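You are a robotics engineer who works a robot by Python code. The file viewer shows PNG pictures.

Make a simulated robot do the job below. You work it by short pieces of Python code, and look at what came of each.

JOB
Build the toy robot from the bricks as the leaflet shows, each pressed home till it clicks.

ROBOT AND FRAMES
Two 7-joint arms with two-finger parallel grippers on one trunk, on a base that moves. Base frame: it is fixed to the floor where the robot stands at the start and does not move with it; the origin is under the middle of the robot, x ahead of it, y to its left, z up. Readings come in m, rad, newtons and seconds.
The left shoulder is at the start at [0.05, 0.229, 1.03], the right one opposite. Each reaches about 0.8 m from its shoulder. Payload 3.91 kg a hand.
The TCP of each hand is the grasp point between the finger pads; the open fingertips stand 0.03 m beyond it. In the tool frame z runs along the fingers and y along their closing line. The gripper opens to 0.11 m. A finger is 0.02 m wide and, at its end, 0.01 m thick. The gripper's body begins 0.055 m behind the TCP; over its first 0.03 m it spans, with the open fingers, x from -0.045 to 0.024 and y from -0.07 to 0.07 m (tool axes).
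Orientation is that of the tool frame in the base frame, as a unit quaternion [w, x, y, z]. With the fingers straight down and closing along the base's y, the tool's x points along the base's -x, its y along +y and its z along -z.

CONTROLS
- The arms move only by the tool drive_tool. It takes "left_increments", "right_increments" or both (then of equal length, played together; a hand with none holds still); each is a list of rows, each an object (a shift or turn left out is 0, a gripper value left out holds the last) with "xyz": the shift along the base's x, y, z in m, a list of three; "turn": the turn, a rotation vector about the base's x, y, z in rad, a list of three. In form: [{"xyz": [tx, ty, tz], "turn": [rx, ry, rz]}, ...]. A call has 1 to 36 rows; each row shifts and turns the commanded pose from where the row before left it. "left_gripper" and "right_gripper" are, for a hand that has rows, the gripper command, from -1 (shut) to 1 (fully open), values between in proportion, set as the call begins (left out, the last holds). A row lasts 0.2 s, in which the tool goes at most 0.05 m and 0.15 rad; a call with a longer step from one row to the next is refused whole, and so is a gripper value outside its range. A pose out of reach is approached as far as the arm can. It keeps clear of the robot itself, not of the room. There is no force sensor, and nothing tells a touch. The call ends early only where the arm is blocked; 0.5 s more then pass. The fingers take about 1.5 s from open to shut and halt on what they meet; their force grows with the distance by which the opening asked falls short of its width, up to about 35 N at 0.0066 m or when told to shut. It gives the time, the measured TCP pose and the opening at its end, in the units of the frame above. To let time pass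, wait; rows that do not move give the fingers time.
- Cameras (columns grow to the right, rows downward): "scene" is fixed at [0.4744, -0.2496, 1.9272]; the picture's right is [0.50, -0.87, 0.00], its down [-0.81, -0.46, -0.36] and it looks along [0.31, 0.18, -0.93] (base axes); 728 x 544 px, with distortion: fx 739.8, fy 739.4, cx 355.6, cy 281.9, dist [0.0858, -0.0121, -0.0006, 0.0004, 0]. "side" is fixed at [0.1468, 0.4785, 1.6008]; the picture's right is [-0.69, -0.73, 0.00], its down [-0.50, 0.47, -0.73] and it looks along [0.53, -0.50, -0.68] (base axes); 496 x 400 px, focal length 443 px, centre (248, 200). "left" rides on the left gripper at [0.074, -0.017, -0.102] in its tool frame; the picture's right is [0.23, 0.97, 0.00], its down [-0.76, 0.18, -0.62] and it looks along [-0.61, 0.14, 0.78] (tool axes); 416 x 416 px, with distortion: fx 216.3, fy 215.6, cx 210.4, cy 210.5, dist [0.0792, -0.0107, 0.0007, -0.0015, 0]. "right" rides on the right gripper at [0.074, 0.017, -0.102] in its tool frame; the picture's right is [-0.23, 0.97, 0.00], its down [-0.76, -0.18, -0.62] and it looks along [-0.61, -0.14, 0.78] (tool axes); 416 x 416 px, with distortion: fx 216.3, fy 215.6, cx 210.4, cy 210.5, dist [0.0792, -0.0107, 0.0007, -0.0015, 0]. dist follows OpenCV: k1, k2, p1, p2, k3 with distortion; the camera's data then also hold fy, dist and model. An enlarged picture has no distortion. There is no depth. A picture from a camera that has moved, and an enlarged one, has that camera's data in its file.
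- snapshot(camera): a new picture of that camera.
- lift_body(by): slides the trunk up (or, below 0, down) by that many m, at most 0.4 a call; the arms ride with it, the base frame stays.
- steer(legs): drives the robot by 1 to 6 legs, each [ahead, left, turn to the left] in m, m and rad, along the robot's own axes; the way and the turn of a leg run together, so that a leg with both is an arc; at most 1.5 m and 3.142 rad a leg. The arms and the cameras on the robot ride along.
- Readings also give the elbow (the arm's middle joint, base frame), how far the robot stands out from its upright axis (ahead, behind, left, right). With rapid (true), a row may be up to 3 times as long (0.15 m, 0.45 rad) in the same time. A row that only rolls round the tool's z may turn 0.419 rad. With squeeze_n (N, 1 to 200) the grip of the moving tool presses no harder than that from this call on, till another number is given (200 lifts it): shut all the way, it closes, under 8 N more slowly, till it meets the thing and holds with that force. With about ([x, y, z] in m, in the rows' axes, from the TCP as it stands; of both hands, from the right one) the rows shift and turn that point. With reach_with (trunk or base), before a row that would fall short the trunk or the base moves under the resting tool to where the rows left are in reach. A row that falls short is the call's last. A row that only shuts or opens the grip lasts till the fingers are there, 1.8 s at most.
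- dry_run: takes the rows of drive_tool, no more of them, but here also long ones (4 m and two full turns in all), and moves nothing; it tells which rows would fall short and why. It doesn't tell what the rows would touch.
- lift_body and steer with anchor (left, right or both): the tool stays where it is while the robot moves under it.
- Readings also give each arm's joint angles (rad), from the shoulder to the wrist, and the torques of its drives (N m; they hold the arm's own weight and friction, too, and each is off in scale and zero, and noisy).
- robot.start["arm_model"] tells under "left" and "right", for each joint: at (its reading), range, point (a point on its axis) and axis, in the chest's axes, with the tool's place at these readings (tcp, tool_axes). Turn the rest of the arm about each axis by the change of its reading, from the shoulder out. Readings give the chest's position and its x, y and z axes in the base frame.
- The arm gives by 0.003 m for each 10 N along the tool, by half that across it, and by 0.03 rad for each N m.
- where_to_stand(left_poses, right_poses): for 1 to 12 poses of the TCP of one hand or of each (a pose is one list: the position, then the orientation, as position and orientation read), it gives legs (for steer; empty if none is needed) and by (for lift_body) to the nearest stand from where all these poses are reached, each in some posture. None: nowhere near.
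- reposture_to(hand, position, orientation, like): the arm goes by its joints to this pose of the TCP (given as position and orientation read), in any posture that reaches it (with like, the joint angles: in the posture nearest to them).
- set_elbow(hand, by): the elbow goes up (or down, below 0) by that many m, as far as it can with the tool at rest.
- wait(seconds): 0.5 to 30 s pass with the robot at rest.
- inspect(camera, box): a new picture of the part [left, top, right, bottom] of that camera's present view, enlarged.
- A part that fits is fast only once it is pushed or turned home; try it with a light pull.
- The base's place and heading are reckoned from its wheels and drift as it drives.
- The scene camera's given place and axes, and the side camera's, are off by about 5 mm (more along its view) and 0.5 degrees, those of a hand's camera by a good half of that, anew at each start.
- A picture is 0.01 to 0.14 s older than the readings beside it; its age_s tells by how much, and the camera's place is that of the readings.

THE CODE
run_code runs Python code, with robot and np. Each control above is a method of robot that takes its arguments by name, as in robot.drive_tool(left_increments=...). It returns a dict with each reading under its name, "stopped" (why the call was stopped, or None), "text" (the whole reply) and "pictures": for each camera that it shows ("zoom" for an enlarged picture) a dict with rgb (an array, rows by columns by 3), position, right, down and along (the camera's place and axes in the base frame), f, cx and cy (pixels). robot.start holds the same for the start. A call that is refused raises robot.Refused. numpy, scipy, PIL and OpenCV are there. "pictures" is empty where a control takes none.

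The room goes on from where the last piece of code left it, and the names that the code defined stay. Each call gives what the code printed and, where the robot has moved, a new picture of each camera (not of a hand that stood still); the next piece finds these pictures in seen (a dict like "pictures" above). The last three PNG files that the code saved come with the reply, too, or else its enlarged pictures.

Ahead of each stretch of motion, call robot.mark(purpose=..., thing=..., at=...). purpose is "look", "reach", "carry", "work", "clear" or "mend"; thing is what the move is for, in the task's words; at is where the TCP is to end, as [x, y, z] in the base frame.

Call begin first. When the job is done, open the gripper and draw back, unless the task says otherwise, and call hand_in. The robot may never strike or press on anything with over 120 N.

Request:
begin()

```text
The code runs in /workdir/runs/start0.
time_s: 0.0
left_position: [0.4038, 0.1029, 1.0431]
left_orientation: [0.0, -0.001, 1.0, 0.0]
left_finger_gap: 0.1101
left_joint angles: [1.944, 0.531, -1.382, 1.724, -1.178, 1.878, -1.854]
left_joint torques: [11.42, -0.4, 4.4, -2.24, -0.04, -0.04, -0.05]
left_elbow: [0.3053, 0.3679, 1.1349]
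right_position: [0.3572, -0.2153, 1.0836]
right_orientation: [0.0, 0.0, 1.0, -0.001]
right_finger_gap: 0.1099
right_joint angles: [2.075, 0.873, -1.36, 1.88, -1.035, 2.011, -1.976]
right_joint torques: [11.36, -1.97, 3.48, -2.48, 0.05, 0.05, -0.13]
right_elbow: [0.2356, -0.456, 1.1346]
trunk travel left (down, up): [-0.25, 0.253]
robot x, y, heading: [-0.0023, 0.0006, 0.002]
stands out: [0.449, 0.295, 0.433, 0.52]
chest position: [0.0001, 0.0008, 1.0303]
chest axes: [[1.0, 0.0, 0.0], [0.0, 1.0, 0.0], [0.0, 0.0, 1.0]]
at 0 s; pictures: scene, right, left, side
```

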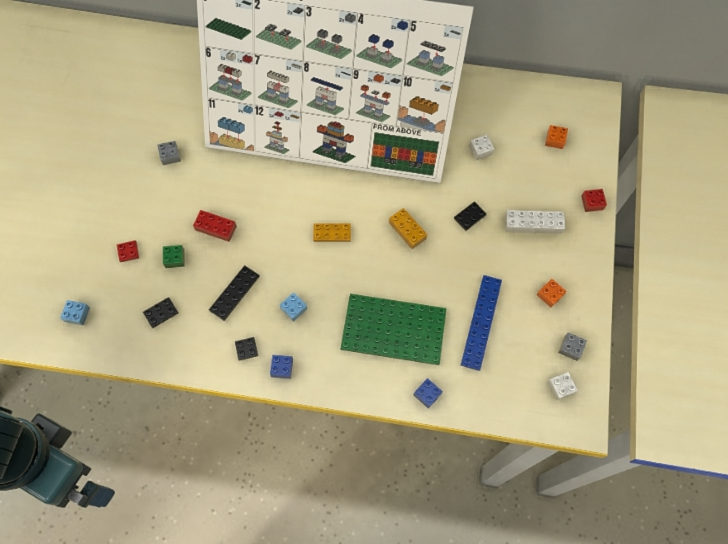

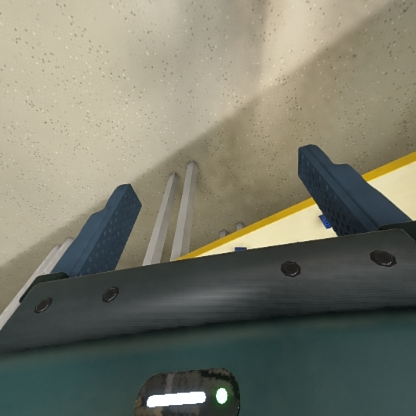

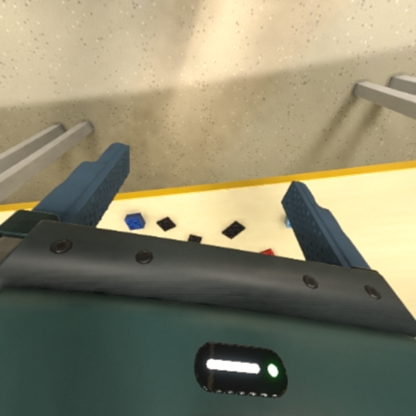

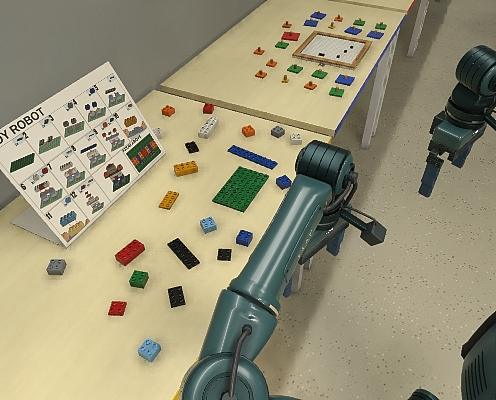

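```python
import cv2
from PIL import Image
print(robot.start.keys())
for k,v in robot.start['pictures'].items():
    print(k,{a:(b if a!='rgb' else b.shape) for a,b in v.items()})
print(robot.start['arm_model'])
r=robot.inspect(camera='scene',box=[195,0,475,190])
z=r['pictures']['zoom']; print({a:(b if a!='rgb' else b.shape) for a,b in z.items()})
print(r['text'])
```

```text
dict_keys(['stopped', 'text', 'time_s', 'left_position', 'left_orientation', 'left_finger_gap', 'left_joint angles', 'left_joint torques', 'left_elbow', 'right_position', 'right_orientation', 'right_finger_gap', 'right_joint angles', 'right_joint torques', 'right_elbow', 'trunk travel left (down, up)', 'robot x, y, heading', 'stands out', 'chest position', 'chest axes', 'pictures', 'arm_model'])
scene {'position': array([ 0.4744, -0.2496,  1.9272]), 'right': array([ 0.4968, -0.8679,  0.    ]), 'down': array([-0.8104, -0.4639, -0.3577]), 'along': array([ 0.3104,  0.1777, -0.9338]), 'f': 739.8, 'cx': 355.6, 'cy': 281.9, 'fy': 739.4, 'dist': array([ 0.0858, -0.0121, -0.0006,  0.0004,  0.    ]), 'model': 'radial', 'age_s': 0.064, 'rgb': (544, 728, 3)}
right {'position': array([ 0.2817, -0.1985,  1.187 ]), 'right': array([0.2282, 0.9736, 0.0012]), 'down': array([ 0.7614, -0.1792,  0.6231]), 'along': array([ 0.6068, -0.1412, -0.7822]), 'f': 216.3, 'cx': 210.4, 'cy': 210.5, 'fy': 215.6, 'dist': array([ 0.0792, -0.0107,  0.0007, -0.0015,  0.    ]), 'model': 'radial', 'age_s': 0.046, 'rgb': (416, 416, 3)}
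left {'position': array([0.3306, 0.0848, 1.1461]), 'right': array([-0.2285,  0.9735,  0.0014]), 'down': array([0.761 , 0.1776, 0.624 ]), 'along': array([ 0.6072,  0.1437, -0.7815]), 'f': 216.3, 'cx': 210.4, 'cy': 210.5, 'fy': 215.6, 'dist': array([ 0.0792, -0.0107,  0.0007, -0.0015,  0.    ]), 'model': 'radial', 'age_s': 0.041, 'rgb': (416, 416, 3)}
side {'position': array([0.1468, 0.4785, 1.6008]), 'right': array([-0.6869, -0.7268,  0.    ]), 'down': array([-0.4975,  0.4703, -0.7289]), 'along': array([ 0.5297, -0.5007, -0.6846]), 'f': 443.0, 'cx': 248.0, 'cy': 200.0, 'age_s': 0.113, 'rgb': (400, 496, 3)}
{'left': {'at': [1.9443, 0.53128, -1.38282, 1.72473, -1.17792, 1.87867, -1.85389], 'range': [[-1.15192, 2.96706], [-0.40143, 2.56563], [-2.56563, 2.56563], [0.03491, 2.51327], [-2.86234, 2.86234], [-2.00713, 2.00713], [-3.00197, 3.00197]], 'point': [[0.05, 0.1646, 0.0], [0.05, 0.229, 0.0], [0.1247, 0.2761, 0.0293], [0.3067, 0.3691, 0.1047], [0.3495, 0.2887, 0.1411], [0.404, 0.1021, 0.2029], [0.4041, 0.1021, 0.1479]], 'axis': [[0.0, -1.0, 0.0], [-0.365, 0.0, 0.931], [-0.8027, -0.5066, -0.3147], [0.4467, -0.1612, -0.88], [-0.2673, 0.9147, -0.3032], [0.9598, 0.2807, 0.0006], [-0.0007, 0.0, 1.0]], 'slides': [False, False, False, False, False, False, False], 'tcp': [0.4041, 0.1021, 0.0129], 'tool_axes': [[-1.0, -0.0015, -0.0007], [-0.0015, 1.0, 0.0], [0.0007, 0.0, -1.0]]}, 'right': {'at': [2.0745, 0.87179, -1.35874, 1.87972, -1.0355, 2.00992, -1.97519], 'range': [[-1.15192, 2.96706], [-0.40143, 2.56563], [-2.56563, 2.56563], [0.03491, 2.51327], [-2.86234, 2.86234], [-2.00713, 2.00713], [-3.00197, 3.00197]], 'point': [[0.05, -0.1646, 0.0], [0.05, -0.229, 0.0], [0.1024, -0.3002, 0.0289], [0.2358, -0.4537, 0.1072], [0.2841, -0.3846, 0.1572], [0.3568, -0.2149, 0.244], [0.3568, -0.2149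, 0.189]], 'axis': [[0.0, -1.0, 0.0], [0.4827, 0.0, -0.8758], [0.5635, -0.7655, 0.3106], [-0.613, -0.1354, 0.7784], [0.3563, 0.832, 0.4253], [-0.9192, 0.3937, -0.0001], [0.0001, 0.0, -1.0]], 'slides': [False, False, False, False, False, False, False], 'tcp': [0.3568, -0.2149, 0.054], 'tool_axes': [[-1.0, 0.0003, -0.0001], [0.0003, 1.0, 0.0], [0.0001, 0.0, -1.0]]}}
{'position': array([ 0.4744, -0.2496,  1.9272]), 'right': array([ 0.4968, -0.8679,  0.    ]), 'down': array([-0.8104, -0.4639, -0.3577]), 'along': array([ 0.3104,  0.1777, -0.9338]), 'f': 1932.3, 'cx': 417.2, 'cy': 731.3, 'age_s': 0.064, 'rgb': (543, 728, 3)}
2.61 times; it has an f, cx and cy of its own
at 0 s; pictures: 002_zoom.png
```

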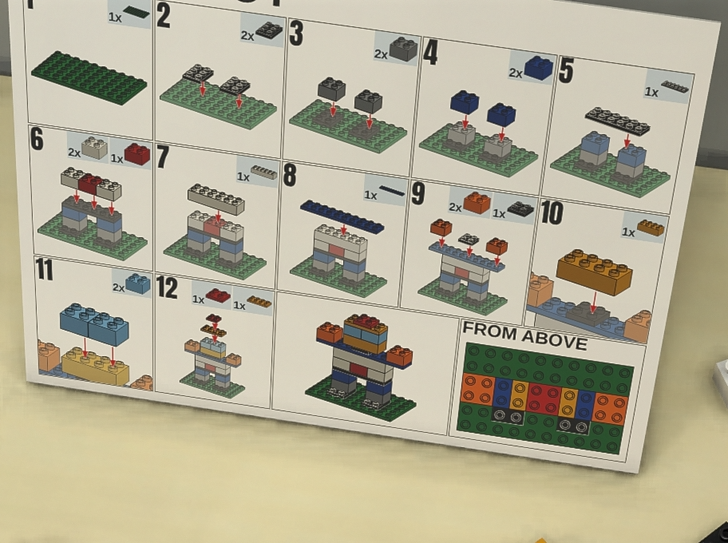

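```python
Z={}
def zoom(cam,box,name=None):
    r=robot.inspect(camera=cam,box=box); z=r['pictures']['zoom']
    if name: Z[name]=z
    return z
a=zoom('scene',[200,0,320,90],'l1')
b=zoom('scene',[300,0,420,90],'l2')
c=zoom('scene',[355,15,475,105],'l3')
```

```text
at 0 s; pictures: 003_zoom.png, 004_zoom.png, 005_zoom.png
```

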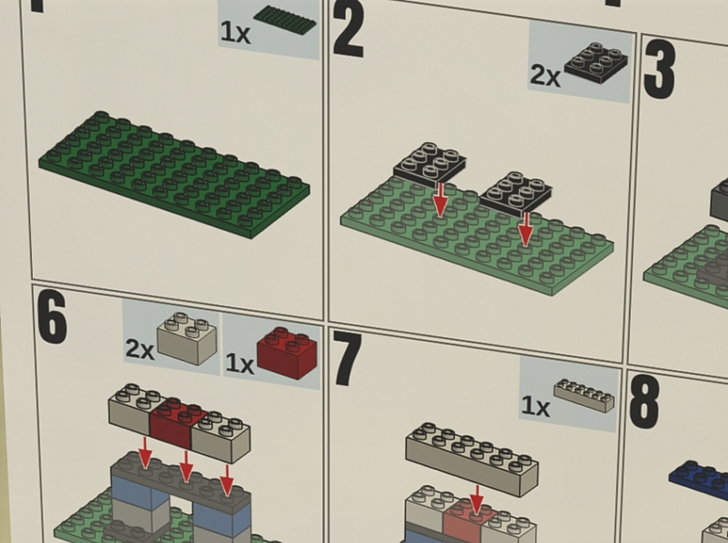

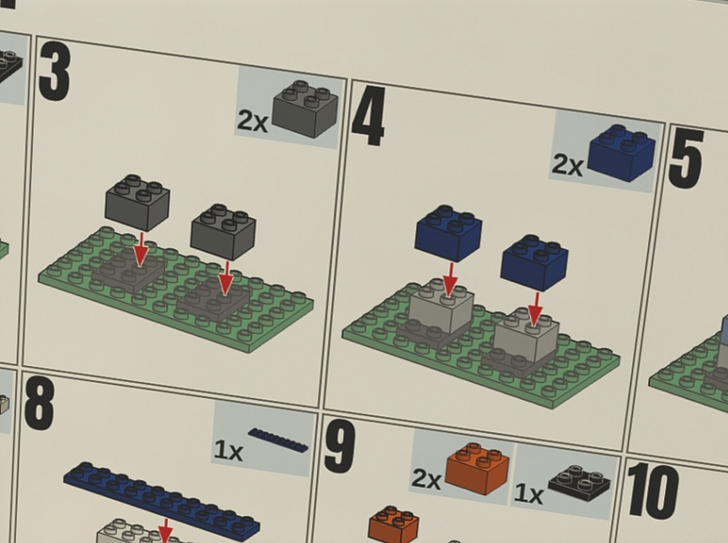

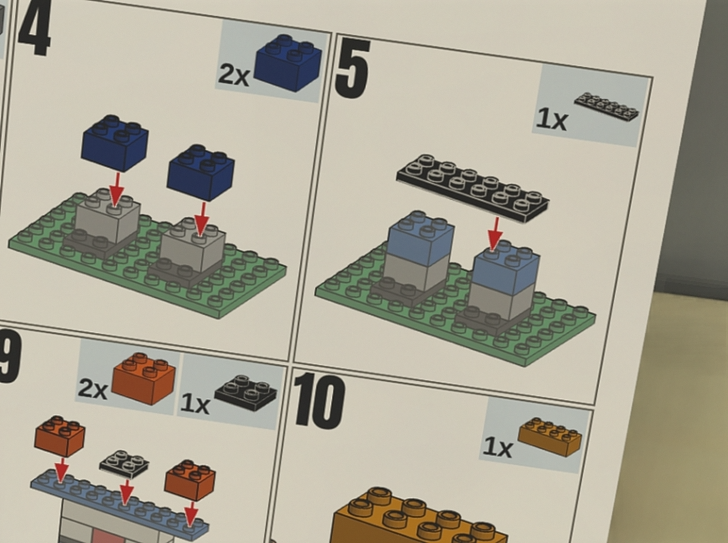

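```python
a=zoom('scene',[200,70,320,160],'l4')
b=zoom('scene',[290,85,410,175],'l5')
c=zoom('scene',[345,95,465,185],'l6')
```

```text
at 0 s; pictures: 006_zoom.png, 007_zoom.png, 008_zoom.png
```

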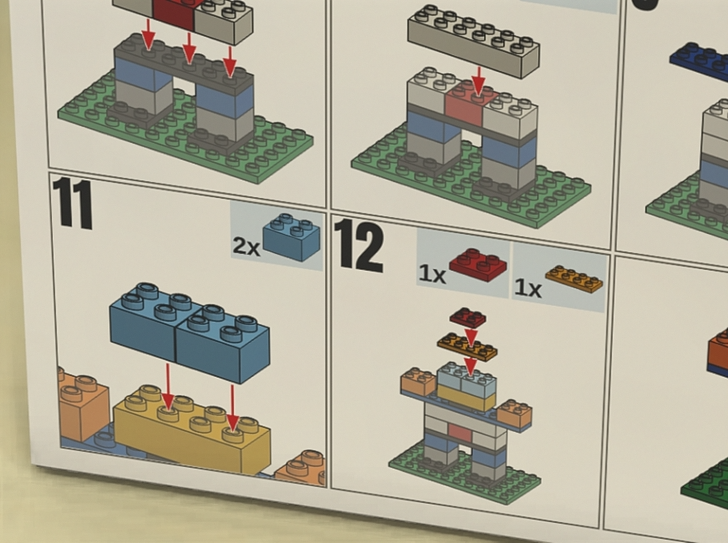

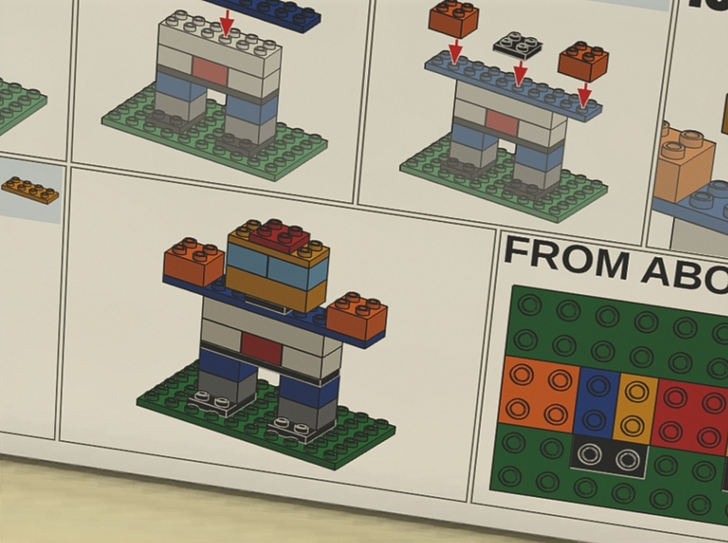

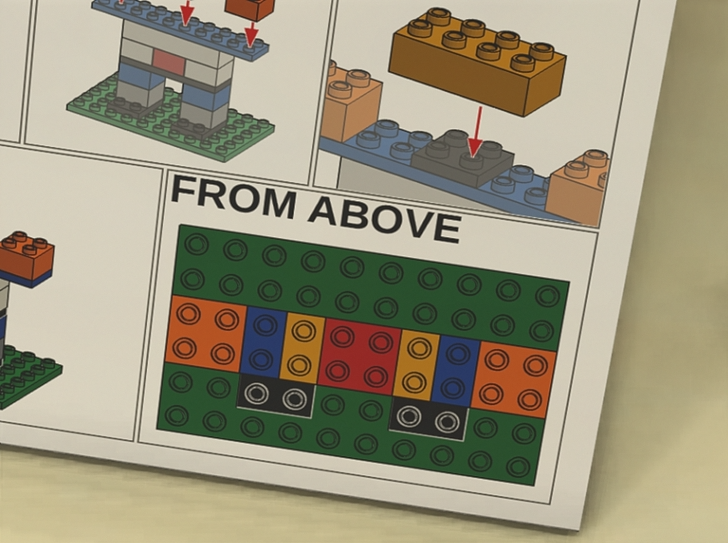

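```python
a=zoom('scene',[40,190,280,370],'t1')
b=zoom('scene',[240,240,500,420],'t2')
c=zoom('scene',[400,110,640,290],'t3')
```

```text
at 0 s; pictures: 009_zoom.png, 010_zoom.png, 011_zoom.png
```

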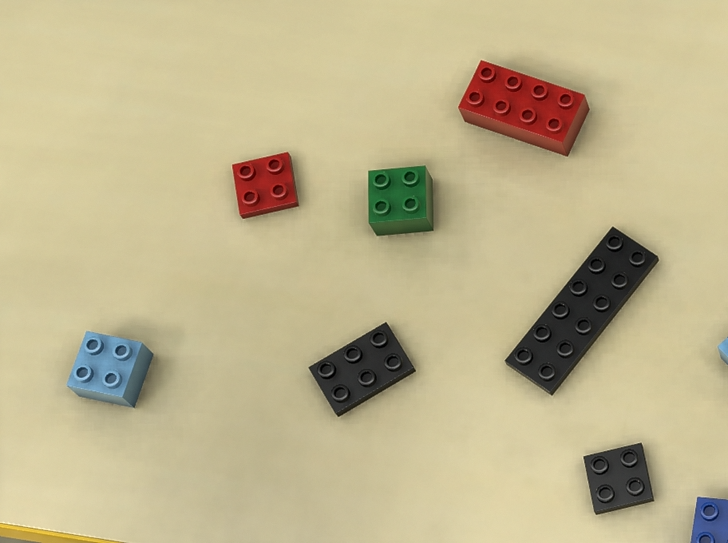

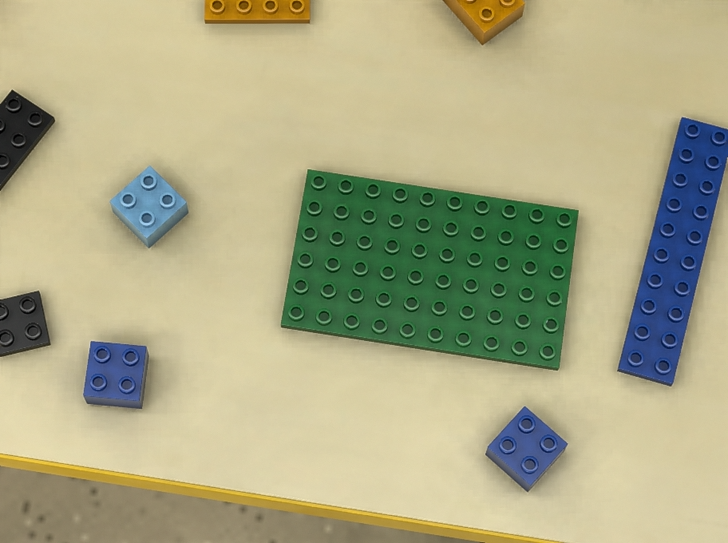

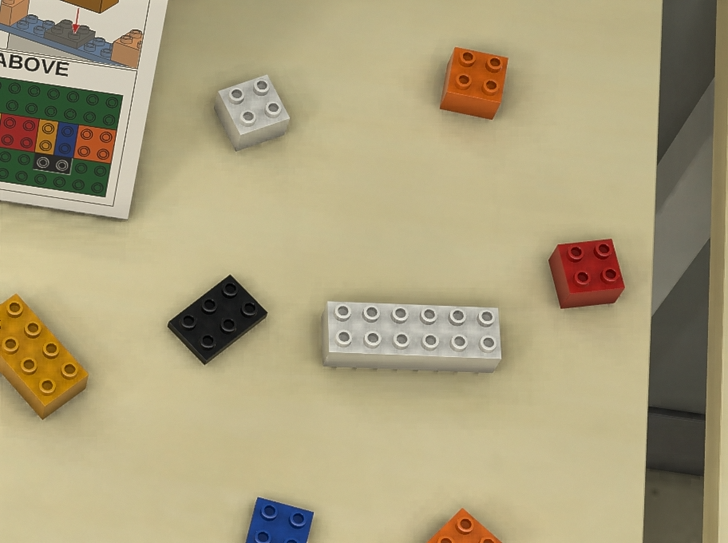

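```python
a=zoom('side',[30,220,210,370],'s1')
b=zoom('side',[150,130,310,260],'s2')
c=zoom('side',[150,80,310,200],'s3')
```

```text
at 0 s; pictures: 012_zoom.png, 013_zoom.png, 014_zoom.png
```

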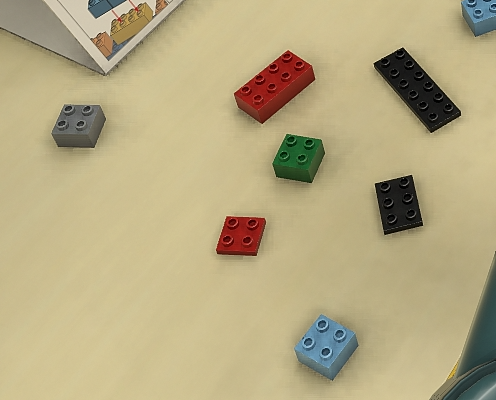

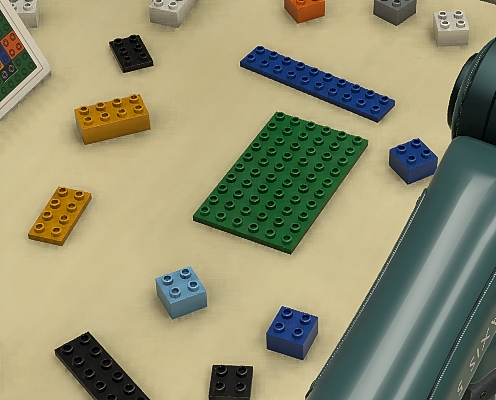

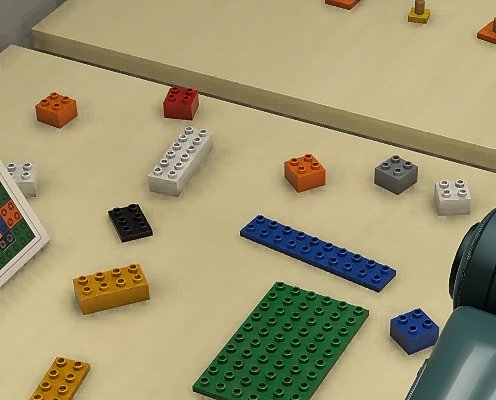

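```python
from scipy.spatial.transform import Rotation as Rot
from scipy.optimize import least_squares
np.set_printoptions(precision=4,suppress=True,linewidth=160)
def camK(p):
    return np.array([[p['f'],0,p['cx']],[0,p.get('fy',p['f']),p['cy']],[0,0,1.]]), np.array(p.get('dist',np.zeros(5)),float)
def camR(p):
    M=np.array([p['right'],p['down'],p['along']],float).T
    U,_,Vt=np.linalg.svd(M); return U@Vt
def ray(p,uv):
    K,d=camK(p); uv=np.array(uv,float).reshape(-1,1,2)
    n=cv2.undistortPointsIter(uv,K,d,None,None,(cv2.TERM_CRITERIA_COUNT|cv2.TERM_CRITERIA_EPS,50,1e-9)).reshape(-1,2)
    v=np.c_[n,np.ones(len(n))]@camR(p).T
    return v/np.linalg.norm(v,axis=1,keepdims=True)
def onz(p,uv,z):
    v=ray(p,uv); o=np.array(p['position']); t=(z-o[2])/v[:,2]; return o+v*t[:,None]
def proj(p,P):
    K,d=camK(p); P=np.array(P,float).reshape(-1,3); C=(P-np.array(p['position']))@camR(p)
    uv,_=cv2.projectPoints(C,np.zeros(3),np.zeros(3),K,d); return uv.reshape(-1,2)
def tri(obs):
    A=np.zeros((3,3));b=np.zeros(3)
    for p,uv in obs:
        v=ray(p,uv)[0]; M=np.eye(3)-np.outer(v,v); A+=M; b+=M@np.array(p['position'])
    X=np.linalg.solve(A,b)
    e=[np.linalg.norm(np.cross(ray(p,uv)[0],X-np.array(p['position']))) for p,uv in obs]
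    return X,np.array(e)
for a,b in [((308,170),(193,218)),((578,210),(277,112)),((559,366),(367,139)),((281,324),(291,249))]:
    print(tri([(Z['t2'],a),(Z['s2'],b)]))
for a,b in [((681,118),(239,62)),((619,369),(379,117))]:
    print(tri([(Z['t2'],a),(Z['s2'],b)]))
print(tri([(Z['t1'],(233,164)),(Z['s1'],(216,251))]))
```

```text
(array([ 0.8279, -0.0367,  0.7998]), array([0.0012, 0.0012]))
(array([ 0.8821, -0.1837,  0.8031]), array([0.0008, 0.0008]))
(array([ 0.7957, -0.2163,  0.804 ]), array([0.0016, 0.0016]))
(array([ 0.7401, -0.0699,  0.8029]), array([0.0015, 0.0015]))
(array([ 0.963 , -0.2092,  0.8032]), array([0.0018, 0.0018]))
(array([ 0.8102, -0.2462,  0.8046]), array([0.0012, 0.0012]))
(array([0.7124, 0.3404, 0.801 ]), array([0.0015, 0.0015]))
at 0 s; pictures: none, as the robot has not moved
```

```python
S0=robot.start['pictures']['scene']
ZT=0.796
e=onz(S0,[(0,360),(606,455),(621,82)],ZT); print(e)
d=e[0]-e[1]; print(np.degrees(np.arctan2(d[1],d[0])))
d2=e[2]-e[1]; print(np.degrees(np.arctan2(d2[1],d2[0])))
px={'greyA':(168,151),'red24':(215,223),'redP':(127,250),'green22':(173,254),'lbA':(74,311),'k23A':(160,312),'k26':(234,292),'k22':(246,348),'blueA':(281,365),'lbB':(292,305),'yP':(332,231),'yB':(407,227),'k23B':(470,215),'whiteA':(482,145),'orA':(556,135),'red':(594,198),'w26':(535,218),'orB':(551,291),'greyB':(573,345),'whiteB':(564,384),'blueB':(428,392),'b210':(481,322),'base':(394,329),'leafL':(205,148),'leafR':(441,181)}
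th=np.arctan2(d[1],d[0])-np.pi/2
Rt=Rot.from_euler('z',th).as_matrix()
for k,v in px.items():
    P=onz(S0,v,ZT+0.012)[0]
    print(k,P, (P-e[1])@Rt)
print('robot',(np.zeros(3)-e[1])@Rt, np.degrees(th))
```

```text
[[ 0.4649  0.3784  0.796 ]
 [ 0.7961 -0.4935  0.796 ]
 [ 1.4198 -0.2565  0.796 ]]
110.79410405322238
20.803452009433187
greyA [0.8955 0.364  0.808 ] [0.3974 0.7663 0.012 ]
red24 [0.8213 0.2187 0.808 ] [0.2765 0.6569 0.012 ]
redP [0.7093 0.3153 0.808 ] [0.206  0.7869 0.012 ]
green22 [0.7405 0.2468 0.808 ] [0.2109 0.7118 0.012 ]
lbA [0.5829 0.3245 0.808 ] [0.0912 0.8404 0.012 ]
k23A [0.6479 0.2072 0.808 ] [0.1102 0.7077 0.012 ]
k26 [0.7342 0.1244 0.808 ] [0.1615 0.5997 0.012 ]
k22 [0.6653 0.0571 0.808 ] [0.0732 0.5611 0.012 ]
blueA [ 0.6692 -0.0048  0.808 ] [0.0549 0.5019 0.012 ]
lbB [0.7615 0.032  0.808 ] [0.1543 0.5035 0.012 ]
yP [0.9057 0.0425 0.808 ] [0.2927 0.4622 0.012 ]
yB [ 0.974  -0.0622  0.808 ] [0.3195 0.34   0.012 ]
k23B [ 1.0456 -0.1431  0.808 ] [0.3577 0.2389 0.012 ]
whiteA [ 1.1758 -0.1004  0.808 ] [0.4946 0.2326 0.012 ]
orA [ 1.2561 -0.2027  0.808 ] [0.5333 0.1085 0.012 ]
red [ 1.1756 -0.3085  0.808 ] [0.4205 0.0382 0.012 ]
w26 [ 1.0938 -0.2393  0.808 ] [0.3686 0.132  0.012 ]
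orB [ 0.9884 -0.3162  0.808 ] [0.2428 0.0975 0.012 ]
greyB [ 0.9232 -0.3826  0.808 ] [0.1582 0.0585 0.012 ]
whiteB [ 0.8595 -0.3957  0.808 ] [0.094  0.0689 0.012 ]
blueB [ 0.7449 -0.2223  0.808 ] [0.0485 0.2717 0.012 ]
b210 [ 0.886  -0.2427  0.808 ] [0.1731 0.2026 0.012 ]
base [ 0.8074 -0.1289  0.808 ] [0.14   0.3368 0.012 ]
leafL [0.9323 0.3126 0.808 ] [0.4136 0.7052 0.012 ]
leafR [ 1.0786 -0.0714  0.808 ] [0.414  0.2943 0.012 ]
robot [-0.569  0.744 -0.796] 20.794104053222384
at 0 s; pictures: none, as the robot has not moved
```

```python
OT=e[1].copy(); OT[2]=0
def T2B(p): return OT+Rt@np.array(p,float)
def B2T(p): return (np.array(p,float)-OT)@Rt
def Rtool(yaw,lean=0,leandir=0):
    R0=np.array([[-1,0,0],[0,1,0],[0,0,-1.]])
    return Rot.from_euler('z',yaw).as_matrix()@R0
def q_of(R):
    q=Rot.from_matrix(R).as_quat(); return [float(q[3]),float(q[0]),float(q[1]),float(q[2])]
def R_of(q): return Rot.from_quat([q[1],q[2],q[3],q[0]]).as_matrix()
def pose(pT,yawT): return list(map(float,T2B(pT)))+q_of(Rtool(th+yawT))
for L,Rr in [([pose((0.397,0.766,0.83),0),pose((0.14,0.337,0.85),0)],[pose((0.533,0.108,0.83),0),pose((0.14,0.337,0.85),0)]),
             ([pose((0.397,0.766,0.83),0),pose((0.14,0.337,0.85),0)],[pose((0.42,0.04,0.83),0),pose((0.14,0.337,0.85),0)]),
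             (None,[pose((0.533,0.108,0.83),0)]),(None,[pose((0.495,0.233,0.83),0)])]:
    try:
        kw={'right_poses':Rr}
        if L: kw['left_poses']=L
        r=robot.where_to_stand(**kw); print(r['text'])
    except Exception as ex: print('ex',ex)
a=zoom('side',[300,100,496,400],'s4')
a=zoom('side',[0,40,220,260],'s5')
```

```text
legs: None
by: None
legs: [[0.525, -0.15, 0.0], [0.0, 0.0, 0.262]]
by: 0.0
legs: [[0.45, -0.225, 0.0], [0.0, 0.0, 1.571]]
by: 0.0
legs: [[0.45, -0.15, 0.0], [0.0, 0.0, 1.047]]
by: 0.0
at 0 s; pictures: scene, side, 019_zoom.png, 020_zoom.png
```

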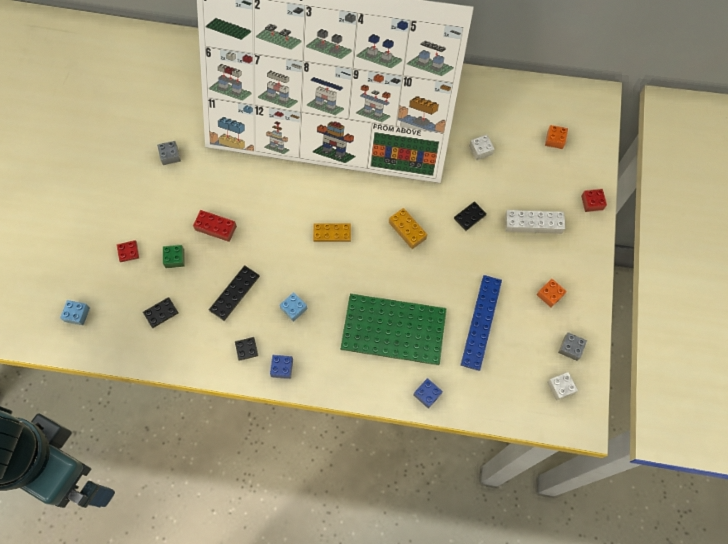

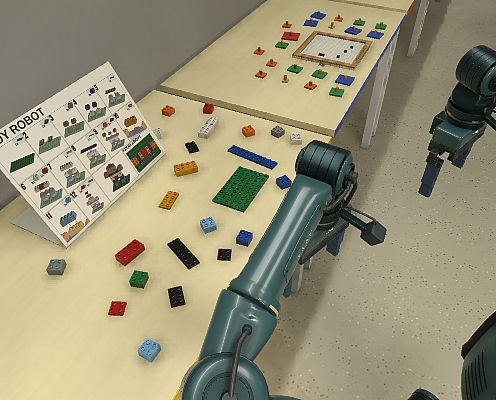

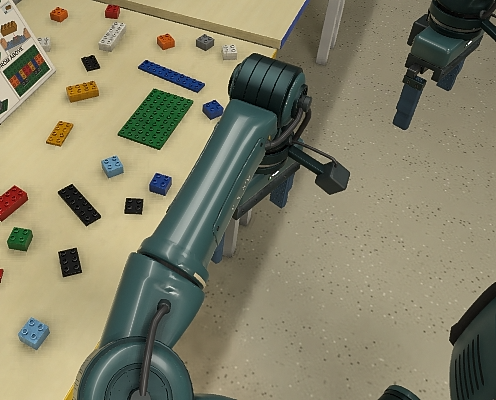

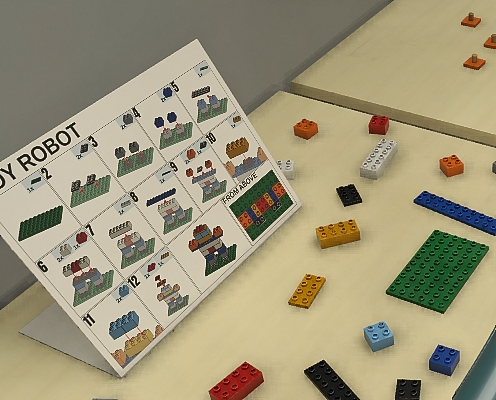

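```python
P0=robot.start['pictures']
for cam in ['left','right']:
    for z in [0.0,0.3,0.8]:
        print(cam,z,onz(P0[cam],[(0,0),(100,0),(208,0),(310,0),(415,0)],z)[:,:2].ravel())
print(proj(P0['side'],[(0,0,z) for z in (0.8,1.0,1.1,1.2,1.3,1.4)]))
print(proj(P0['side'],[(0.1,0,z) for z in (0.8,1.0,1.1,1.2,1.3,1.4)]))
print(proj(P0['side'],[(0.25,0,z) for z in (0,0.3)]))
print(proj(P0['scene'],[(0.25,0,z) for z in (0,0.3)]))
for a,b in [((473,7),(108,61)),((441,182),(165,151)),((205,149),(66,246))]:
    X,er=tri([(P0['scene'],a),(P0['side'],b)]); print(B2T(X),er)
print(B2T(onz(P0['side'],[(9,221)],ZT)[0]))
im=np.hstack([cv2.resize(P0['left']['rgb'],None,fx=1.5,fy=1.5),cv2.resize(P0['right']['rgb'],None,fx=1.5,fy=1.5)])
Image.fromarray(im).save('a.png')
```

```text
left 0.0 [ 0.4439 -0.6638  0.3492 -0.3228  0.252   0.06    0.171   0.426   0.0982  0.7951]
left 0.3 [ 0.4143 -0.4678  0.3444 -0.2161  0.2726  0.0665  0.2128  0.3367  0.159   0.6092]
left 0.8 [ 0.3648 -0.1413  0.3362 -0.0383  0.3069  0.0773  0.2824  0.1878  0.2604  0.2993]
right 0.0 [ 0.0407 -0.9453  0.1099 -0.5852  0.196  -0.1853  0.2893  0.1915  0.3917  0.5674]
right 0.3 [ 0.1016 -0.7565  0.1533 -0.4875  0.2176 -0.1886  0.2874  0.093   0.3639  0.3738]
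right 0.8 [ 0.2031 -0.442   0.2257 -0.3246  0.2537 -0.1942  0.2842 -0.0713  0.3176  0.0512]
[[527.8749 469.3481]
 [594.7363 421.015 ]
 [641.7722 387.0135]
 [703.5724 342.3391]
 [788.3825 281.0312]
 [911.9932 191.675 ]]
[[468.5637 421.7628]
 [516.7974 367.1126]
 [549.7967 329.7235]
 [592.0325 281.8691]
 [648.0139 218.4406]
 [725.7553 130.3574]]
[[336.2292 483.7582]
 [351.5227 451.1853]]
[[216.5115 602.0331]
 [190.1606 608.5718]]
[0.5624 0.2938 1.0587] [0.0016 0.0016]
[0.4166 0.2948 0.8065] [0.0033 0.0033]
[0.4178 0.7075 0.8064] [0.0048 0.0048]
[0.621  0.7006 0.796 ]
at 0 s; pictures: a.png
```

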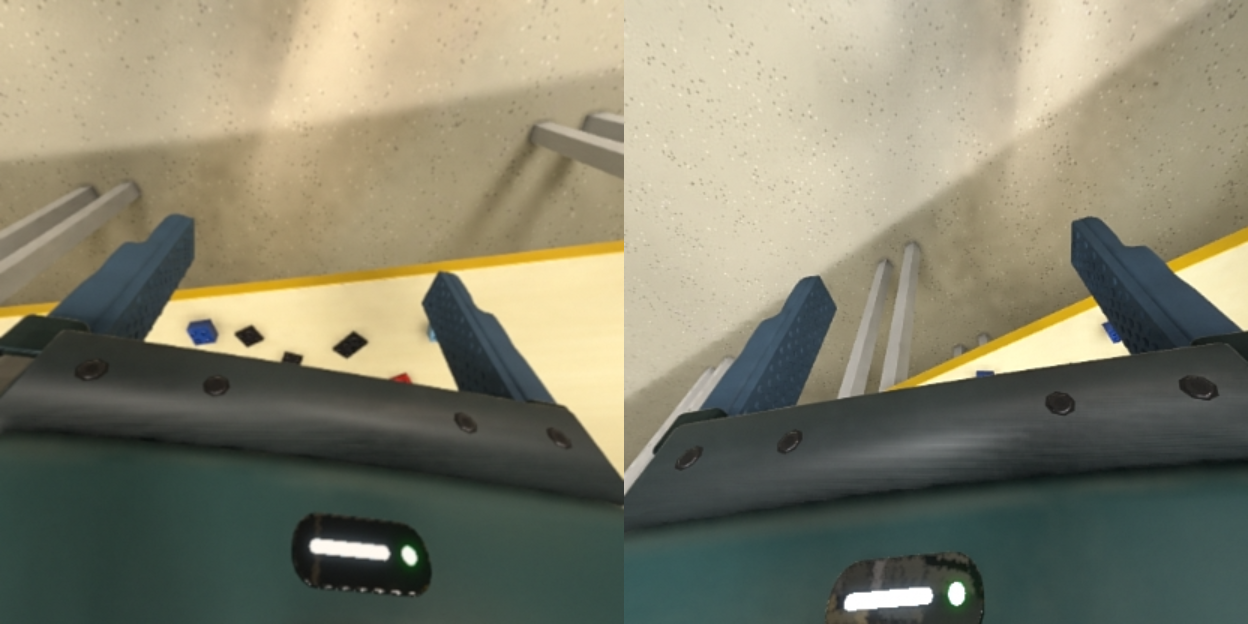

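```python
def zoom_at(cam,pic,P,w,h=None,name=None):
    u,v=proj(pic,P)[0]; H,W=pic['rgb'].shape[:2]
    if h is None: h=w*H/W
    l=int(round(np.clip(u-w/2,0,W-w))); t=int(round(np.clip(v-h/2,0,H-h)))
    return zoom(cam,[l,t,int(l+w),int(t+h)],name)
SZ={};DZ={}
for k,v in px.items():
    if k.startswith('leaf'): continue
    P=onz(S0,v,ZT+0.012)[0]
    SZ[k]=zoom_at('scene',S0,P,146 if k=='b210' else 122)
    DZ[k]=zoom_at('side',P0['side'],P,84)
Image.fromarray(SZ['base']['rgb']).save('a.png')
Image.fromarray(SZ['greyB']['rgb']).save('b.png')
Image.fromarray(DZ['base']['rgb']).save('c.png')
```

```text
at 0 s; pictures: a.png, b.png, c.png
```

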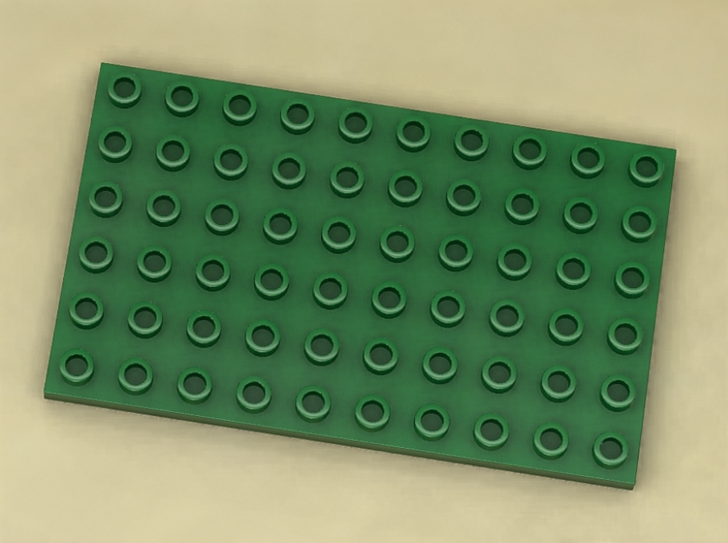

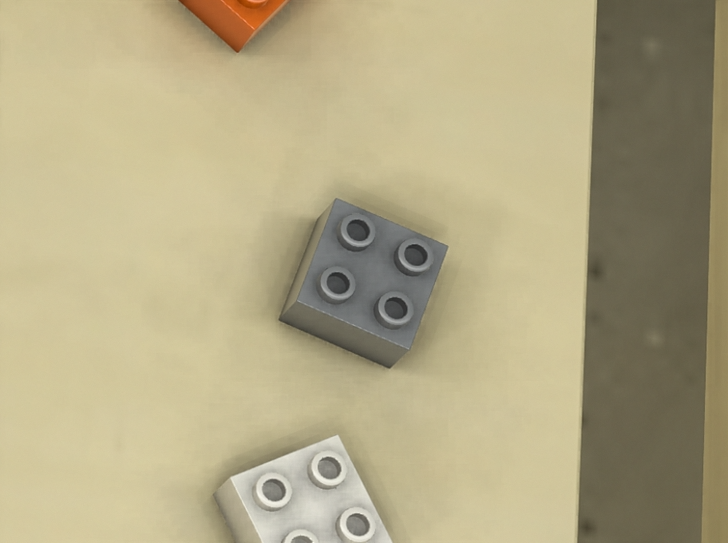

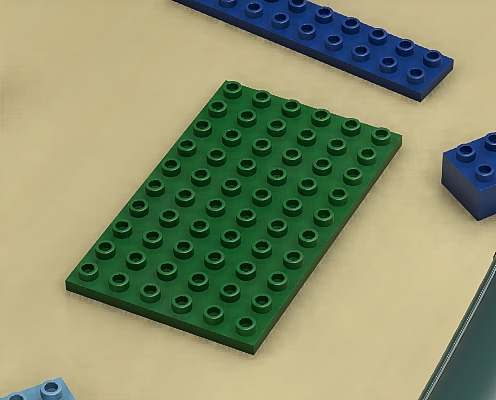

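```python
from scipy.ndimage import map_coordinates, gaussian_filter
G=dict(p=0.016,gap=0.0001,hb=0.0192,hp=0.0064,hs=0.0036,ro=0.0047,ri=0.003)
SPEC={'greyA':(2,2,'b'),'red24':(2,4,'b'),'redP':(2,2,'p'),'green22':(2,2,'b'),'lbA':(2,2,'b'),'k23A':(2,3,'p'),'k26':(2,6,'p'),'k22':(2,2,'p'),'blueA':(2,2,'b'),'lbB':(2,2,'b'),'yP':(2,4,'p'),'yB':(2,4,'b'),'k23B':(2,3,'p'),'whiteA':(2,2,'b'),'orA':(2,2,'b'),'red':(2,2,'b'),'w26':(2,6,'b'),'orB':(2,2,'b'),'greyB':(2,2,'b'),'whiteB':(2,2,'b'),'blueB':(2,2,'b'),'b210':(2,10,'p'),'base':(6,10,'p')}
def hgt(k,g=None): g=g or G; return g['hb'] if SPEC[k][2]=='b' else g['hp']
def model(k,camloc,g=None,step=0.002,nst=16):
    """edge points (part frame, origin at bottom centre), tangents, kind; topology fixed by G"""
    g=g or G; nx,ny,_=SPEC[k]; h=hgt(k,g); a=nx*g['p']/2-g['gap']; b=ny*g['p']/2-g['gap']
    pts=[];tg=[];kd=[]
    cs=[np.array(c) for c in [(a,b),(-a,b),(-a,-b),(a,-b)]]
    ns=[(0,1),(-1,0),(0,-1),(1,0)]; ext=[ny*.008,nx*.008,ny*.008,nx*.008]; ln=[nx*.016,ny*.016,nx*.016,ny*.016]
    vis=[np.dot(n,camloc[:2])>x+0.004 for n,x in zip(ns,ext)]
    for i in range(4):
        c0,c1=cs[i],cs[(i+1)%4]; n=int(ln[i]/step); t=(c1-c0)/np.linalg.norm(c1-c0)
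        for s in (np.arange(n)+.5)/n:
            q=c0+(c1-c0)*s
            pts.append([*q,h]);tg.append([*t,0]);kd.append(0)
            if vis[i]: pts.append([*q,0]);tg.append([*t,0]);kd.append(1)
        if vis[i]!=vis[i-1]:
            n=8 if SPEC[k][2]=='b' else 3
            for s in (np.arange(n)+.5)/n: pts.append([*c0,h*s]);tg.append([0,0,1]);kd.append(2)
    for i in range(nx):
        for j in range(ny):
            c=np.array([(i-(nx-1)/2)*g['p'],(j-(ny-1)/2)*g['p']])
            for an in np.arange(nst)*2*np.pi/nst:
                u=np.array([np.cos(an),np.sin(an)])
                pts.append([*(c+g['ri']*u),h+g['hs']]);tg.append([-u[1],u[0],0]);kd.append(3)
                pts.append([*(c+g['ro']*u),h+g['hs']]);tg.append([-u[1],u[0],0]);kd.append(4)
    return np.array(pts),np.array(tg,float),np.array(kd)
def Rz(a): return Rot.from_euler('z',a).as_matrix()
def prep(p,s=1.0):
    key='_g%g'%s
    if key not in p:
        im=np.sqrt(p['rgb'].astype(np.float32)/255+0.01)
        p[key]=(np.stack([gaussian_filter(im[...,c],s,order=(0,1)) for c in range(3)],-1),np.stack([gaussian_filter(im[...,c],s,order=(1,0)) for c in range(3)],-1))
    return p[key]
def gsamp(p,uv,n,s=1.0):
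    gx,gy=prep(p,s); sh=uv.shape[:-1]
    mx=uv[...,0].astype(np.float32).reshape(sh[0],-1); my=uv[...,1].astype(np.float32).reshape(sh[0],-1)
    a=cv2.remap(gx,mx,my,cv2.INTER_LINEAR).reshape(*sh,3); b=cv2.remap(gy,mx,my,cv2.INTER_LINEAR).reshape(*sh,3)
    return np.linalg.norm(a*n[...,0:1]+b*n[...,1:2],axis=-1)
def fproj(p,P):
    if 'dist' in p and np.any(p['dist']): return proj(p,P)
    if '_R' not in p: p['_R']=camR(p)
    C=(P-p['position'])@p['_R']; return np.c_[p['f']*C[:,0]/C[:,2]+p['cx'],p.get('fy',p['f'])*C[:,1]/C[:,2]+p['cy']]
def uvn(p,P,T):
    uv=fproj(p,P); d=fproj(p,P+T*1e-4)-uv; d/=np.linalg.norm(d,axis=1,keepdims=True)+1e-12
    return uv,np.c_[-d[:,1],d[:,0]]
def search(p,uv,n,w,s=1.0):
    o=np.arange(-w,w+.01,.5); g=gsamp(p,uv[:,None]+o[None,:,None]*n[:,None],np.repeat(n[:,None],len(o),1),s)
    gw=g*(1-0.4*(o/w)**2); i=np.argmax(gw,1); r=np.arange(len(i)); ok=(i>0)&(i<len(o)-1); i=np.clip(i,1,len(o)-2)
    a,b,c=g[r,i-1],g[r,i],g[r,i+1]; den=a-2*b+c; ok&=(den<-1e-7)&(b>=a)&(b>=c)
    off=o[i]+0.5*np.clip(0.5*(a-c)/np.where(ok,den,-1),-1,1)
    return uv+off[:,None]*n,b*ok
def coarse(p,k,c,yaws,rng=0.005,st=0.001,s=2.0):
    best=(-1,)
    ds=np.arange(-rng,rng+1e-9,st); D=np.array([(x,y,0) for x in ds for y in ds])
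    for yw in yaws:
        R=Rz(yw); m,t,kd=model(k,(p['position']-c)@R,step=0.003,nst=8); sel=kd!=4; P=m[sel]@R.T+c
        uv,n=uvn(p,P,t[sel]@R.T)
        UV=fproj(p,(P[None]+D[:,None]).reshape(-1,3)).reshape(len(D),-1,2)
        sc=np.sqrt(gsamp(p,UV,np.broadcast_to(n,UV.shape),s)).mean(1); i=np.argmax(sc)
        if sc[i]>best[0]: best=(sc[i],c+D[i],yw)
    return best
def refine(p,k,c,yw,ws=(6,4,3,2),freez=False):
    c=np.array(c,float)
    for w in ws:
        R=Rz(yw); m,t,kd=model(k,(p['position']-c)@R); uv,n=uvn(p,m@R.T+c,t@R.T)
        q,st=search(p,uv,n,w); wt=np.sqrt(np.clip(st/0.015,0,1))
        def f(x): return wt*np.sum((fproj(p,m@Rz(yw+x[2]*.05).T+c+np.array([x[0],x[1],x[3] if freez else 0])*1e-3)-q)*n,1)
        r=least_squares(f,np.zeros(4 if freez else 3),loss='cauchy',f_scale=max(.5,w/4)); x=r.x
        c=c+np.array([x[0],x[1],x[3] if freez else 0])*1e-3; yw=yw+x[2]*.05
    return c,yw,np.median(np.abs(r.fun[wt>0.3]))
def overlay(p,items,sc=1):
    im=cv2.resize(p['rgb'],None,fx=sc,fy=sc,interpolation=cv2.INTER_CUBIC).copy()
    for k,c,R in items:
        if np.ndim(R)==0: R=Rz(R)
        m,t,kd=model(k,(p['position']-c)@R)
        for u,v in (fproj(p,m@R.T+c)+.5)*sc-.5:
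            if 0<=u<im.shape[1]-1 and 0<=v<im.shape[0]-1: im[int(round(v)),int(round(u))]=(255,0,255); im[int(round(v))-1,int(round(u))]=(255,0,255)
    return im
def crop(im,uv,w):
    im=cv2.copyMakeBorder(im,w,w,w,w,cv2.BORDER_CONSTANT); u,v=np.round(uv).astype(int)+w; return im[v-w//2:v+w//2,u-w//2:u+w//2]
PS={}
for k in SPEC:
    c=onz(S0,px[k],ZT+hgt(k)*0.6)[0]; c[2]=ZT
    sq=SPEC[k][0]==SPEC[k][1]
    yaws=np.radians(np.arange(0,90 if sq else 180,3 if SPEC[k][1]<6 else 1.5))
    sc,c,yw=coarse(SZ[k],k,c,yaws)
    c,yw,res=refine(SZ[k],k,c,yw); PS[k]=(c,yw)
    print(k,B2T(c),round(np.degrees(yw-th),1),round(res,2))
tiles=[crop(overlay(SZ[k],[(k,*PS[k])]),fproj(SZ[k],PS[k][0][None]+[0,0,.01])[0],260) for k in SPEC]
tiles.append(tiles[0]*0)
Image.fromarray(np.vstack([np.hstack(tiles[i*6:i*6+6]) for i in range(4)])).save('a.png')
```

```text
greyA [0.3954 0.7649 0.796 ] 24.7 0.47
red24 [0.2726 0.6568 0.796 ] -11.2 0.6
redP [0.2075 0.7888 0.796 ] 23.3 0.36
green22 [0.2078 0.7109 0.796 ] 14.8 0.47
lbA [0.0895 0.8392 0.796 ] -3.0 0.41
k23A [0.1123 0.7096 0.796 ] 42.6 0.62
k26 [0.1631 0.6007 0.796 ] 64.9 0.51
k22 [0.0733 0.5612 0.796 ] 22.9 0.42
blueA [0.053 0.501 0.796] 3.7 0.36
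lbB [0.1528 0.5012 0.796 ] 53.3 0.3
yP [0.2943 0.4629 0.796 ] 9.0 0.43
yB [0.3185 0.3385 0.796 ] 136.9 0.59
k23B [0.3603 0.2379 0.796 ] 48.8 0.55
whiteA [0.4915 0.2325 0.796 ] 30.0 0.37
orA [0.5312 0.1071 0.796 ] -5.3 0.47
red [0.4176 0.0375 0.796 ] 16.0 0.43
w26 [0.363 0.132 0.796] 6.5 0.48
orB [0.2404 0.0962 0.796 ] 52.9 0.44
greyB [0.1565 0.0585 0.796 ] -16.2 0.49
whiteB [0.0909 0.0707 0.796 ] 30.3 0.54
blueB [0.0472 0.2718 0.796 ] 56.5 0.51
b210 [0.1761 0.2007 0.796 ] 82.5 0.54
base [0.1424 0.3369 0.796 ] -0.2 0.55
at 0 s; pictures: a.png
```

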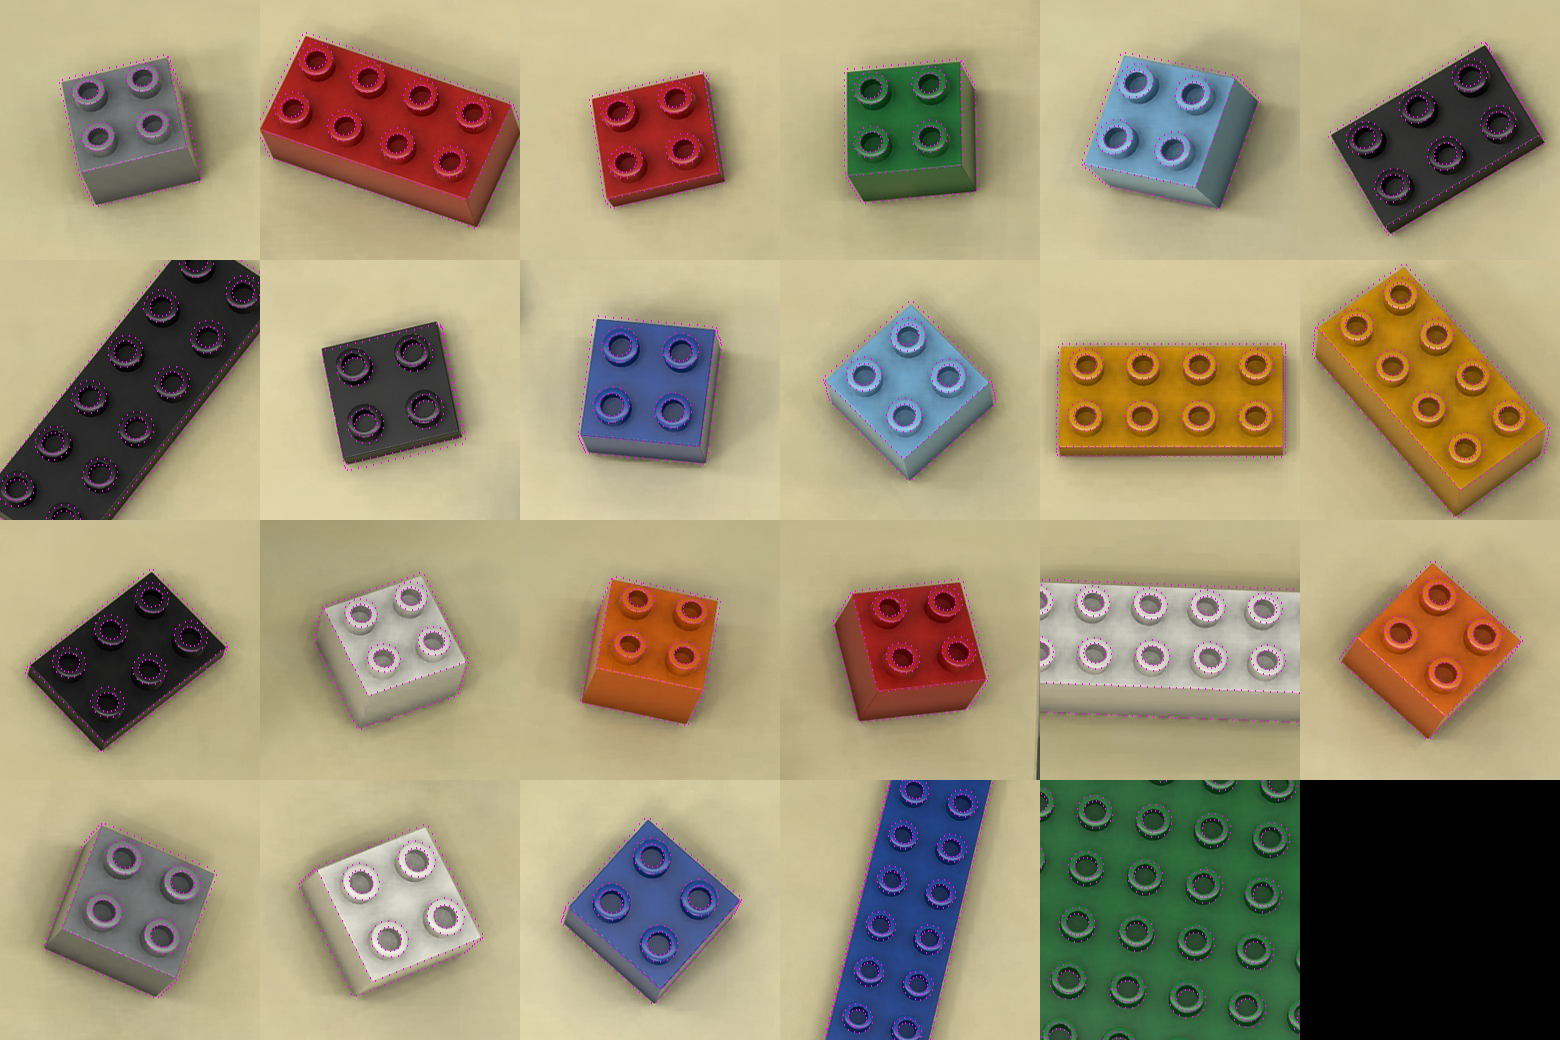

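```python
import time
def adj(p,x):
    """camera with corrected pose: x = rotvec(3, base), shift(3)"""
    Rr=Rot.from_rotvec(x[:3]).as_matrix()@camR(p)
    q={k:v for k,v in p.items() if k!='_R'}
    q['right'],q['down'],q['along']=Rr.T; q['position']=np.array(p['position'])+x[3:6]; q['_R']=Rr; return q
for k in SPEC: prep(SZ[k]); prep(DZ[k])
keys=list(SPEC)
# side camera: first coarse offsets
obs=[]
for k in keys:
    sc,c,yw=coarse(DZ[k],k,PS[k][0],[PS[k][1]],rng=0.014,st=0.001)
    c,yw,res=refine(DZ[k],k,c,yw,ws=(3,2,2))
    obs.append((k,c,yw,res)); print(k,(c-PS[k][0])*1000,round(np.degrees(yw-PS[k][1]),1),round(res,2))
```

```text
greyA [3.8185 1.2179 0.    ] -0.3 0.43
red24 [3.5808 1.3852 0.    ] 0.1 0.49
redP [4.0637 1.7746 0.    ] -0.1 0.45
green22 [3.8243 1.7362 0.    ] -0.3 0.45
lbA [3.9981 2.162  0.    ] -0.2 0.37
k23A [3.5956 1.8467 0.    ] -0.3 0.5
k26 [3.8788 1.6178 0.    ] -0.9 0.45
k22 [4.1247 3.1799 0.    ] 0.2 0.49
blueA [3.2864 1.6327 0.    ] -0.1 0.46
lbB [2.9546 0.9729 0.    ] -0.4 0.45
yP [3.9483 0.4605 0.    ] 0.0 0.43
yB [ 3.9654 -0.3779  0.    ] -0.1 0.48
k23B [ 4.4849 -1.3854  0.    ] -0.7 0.35
whiteA [ 4.6368 -1.2782  0.    ] -0.1 0.37
orA [ 5.6921 -2.5706  0.    ] -0.0 0.33
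red [ 5.2245 -3.0141  0.    ] 0.1 0.36
w26 [ 4.297  -1.8758  0.    ] -0.1 0.4
orB [ 4.1659 -2.264   0.    ] -0.7 0.42
greyB [ 3.345  -1.8341  0.    ] 0.3 0.49
whiteB [ 2.9664 -1.69    0.    ] -0.6 0.38
blueB [ 3.0685 -0.0107  0.    ] -0.7 0.48
b210 [ 4.1673 -0.7621  0.    ] -0.4 0.47
base [4.2405 0.8588 0.    ] -0.1 0.53
at 0 s; pictures: none, as the robot has not moved
```

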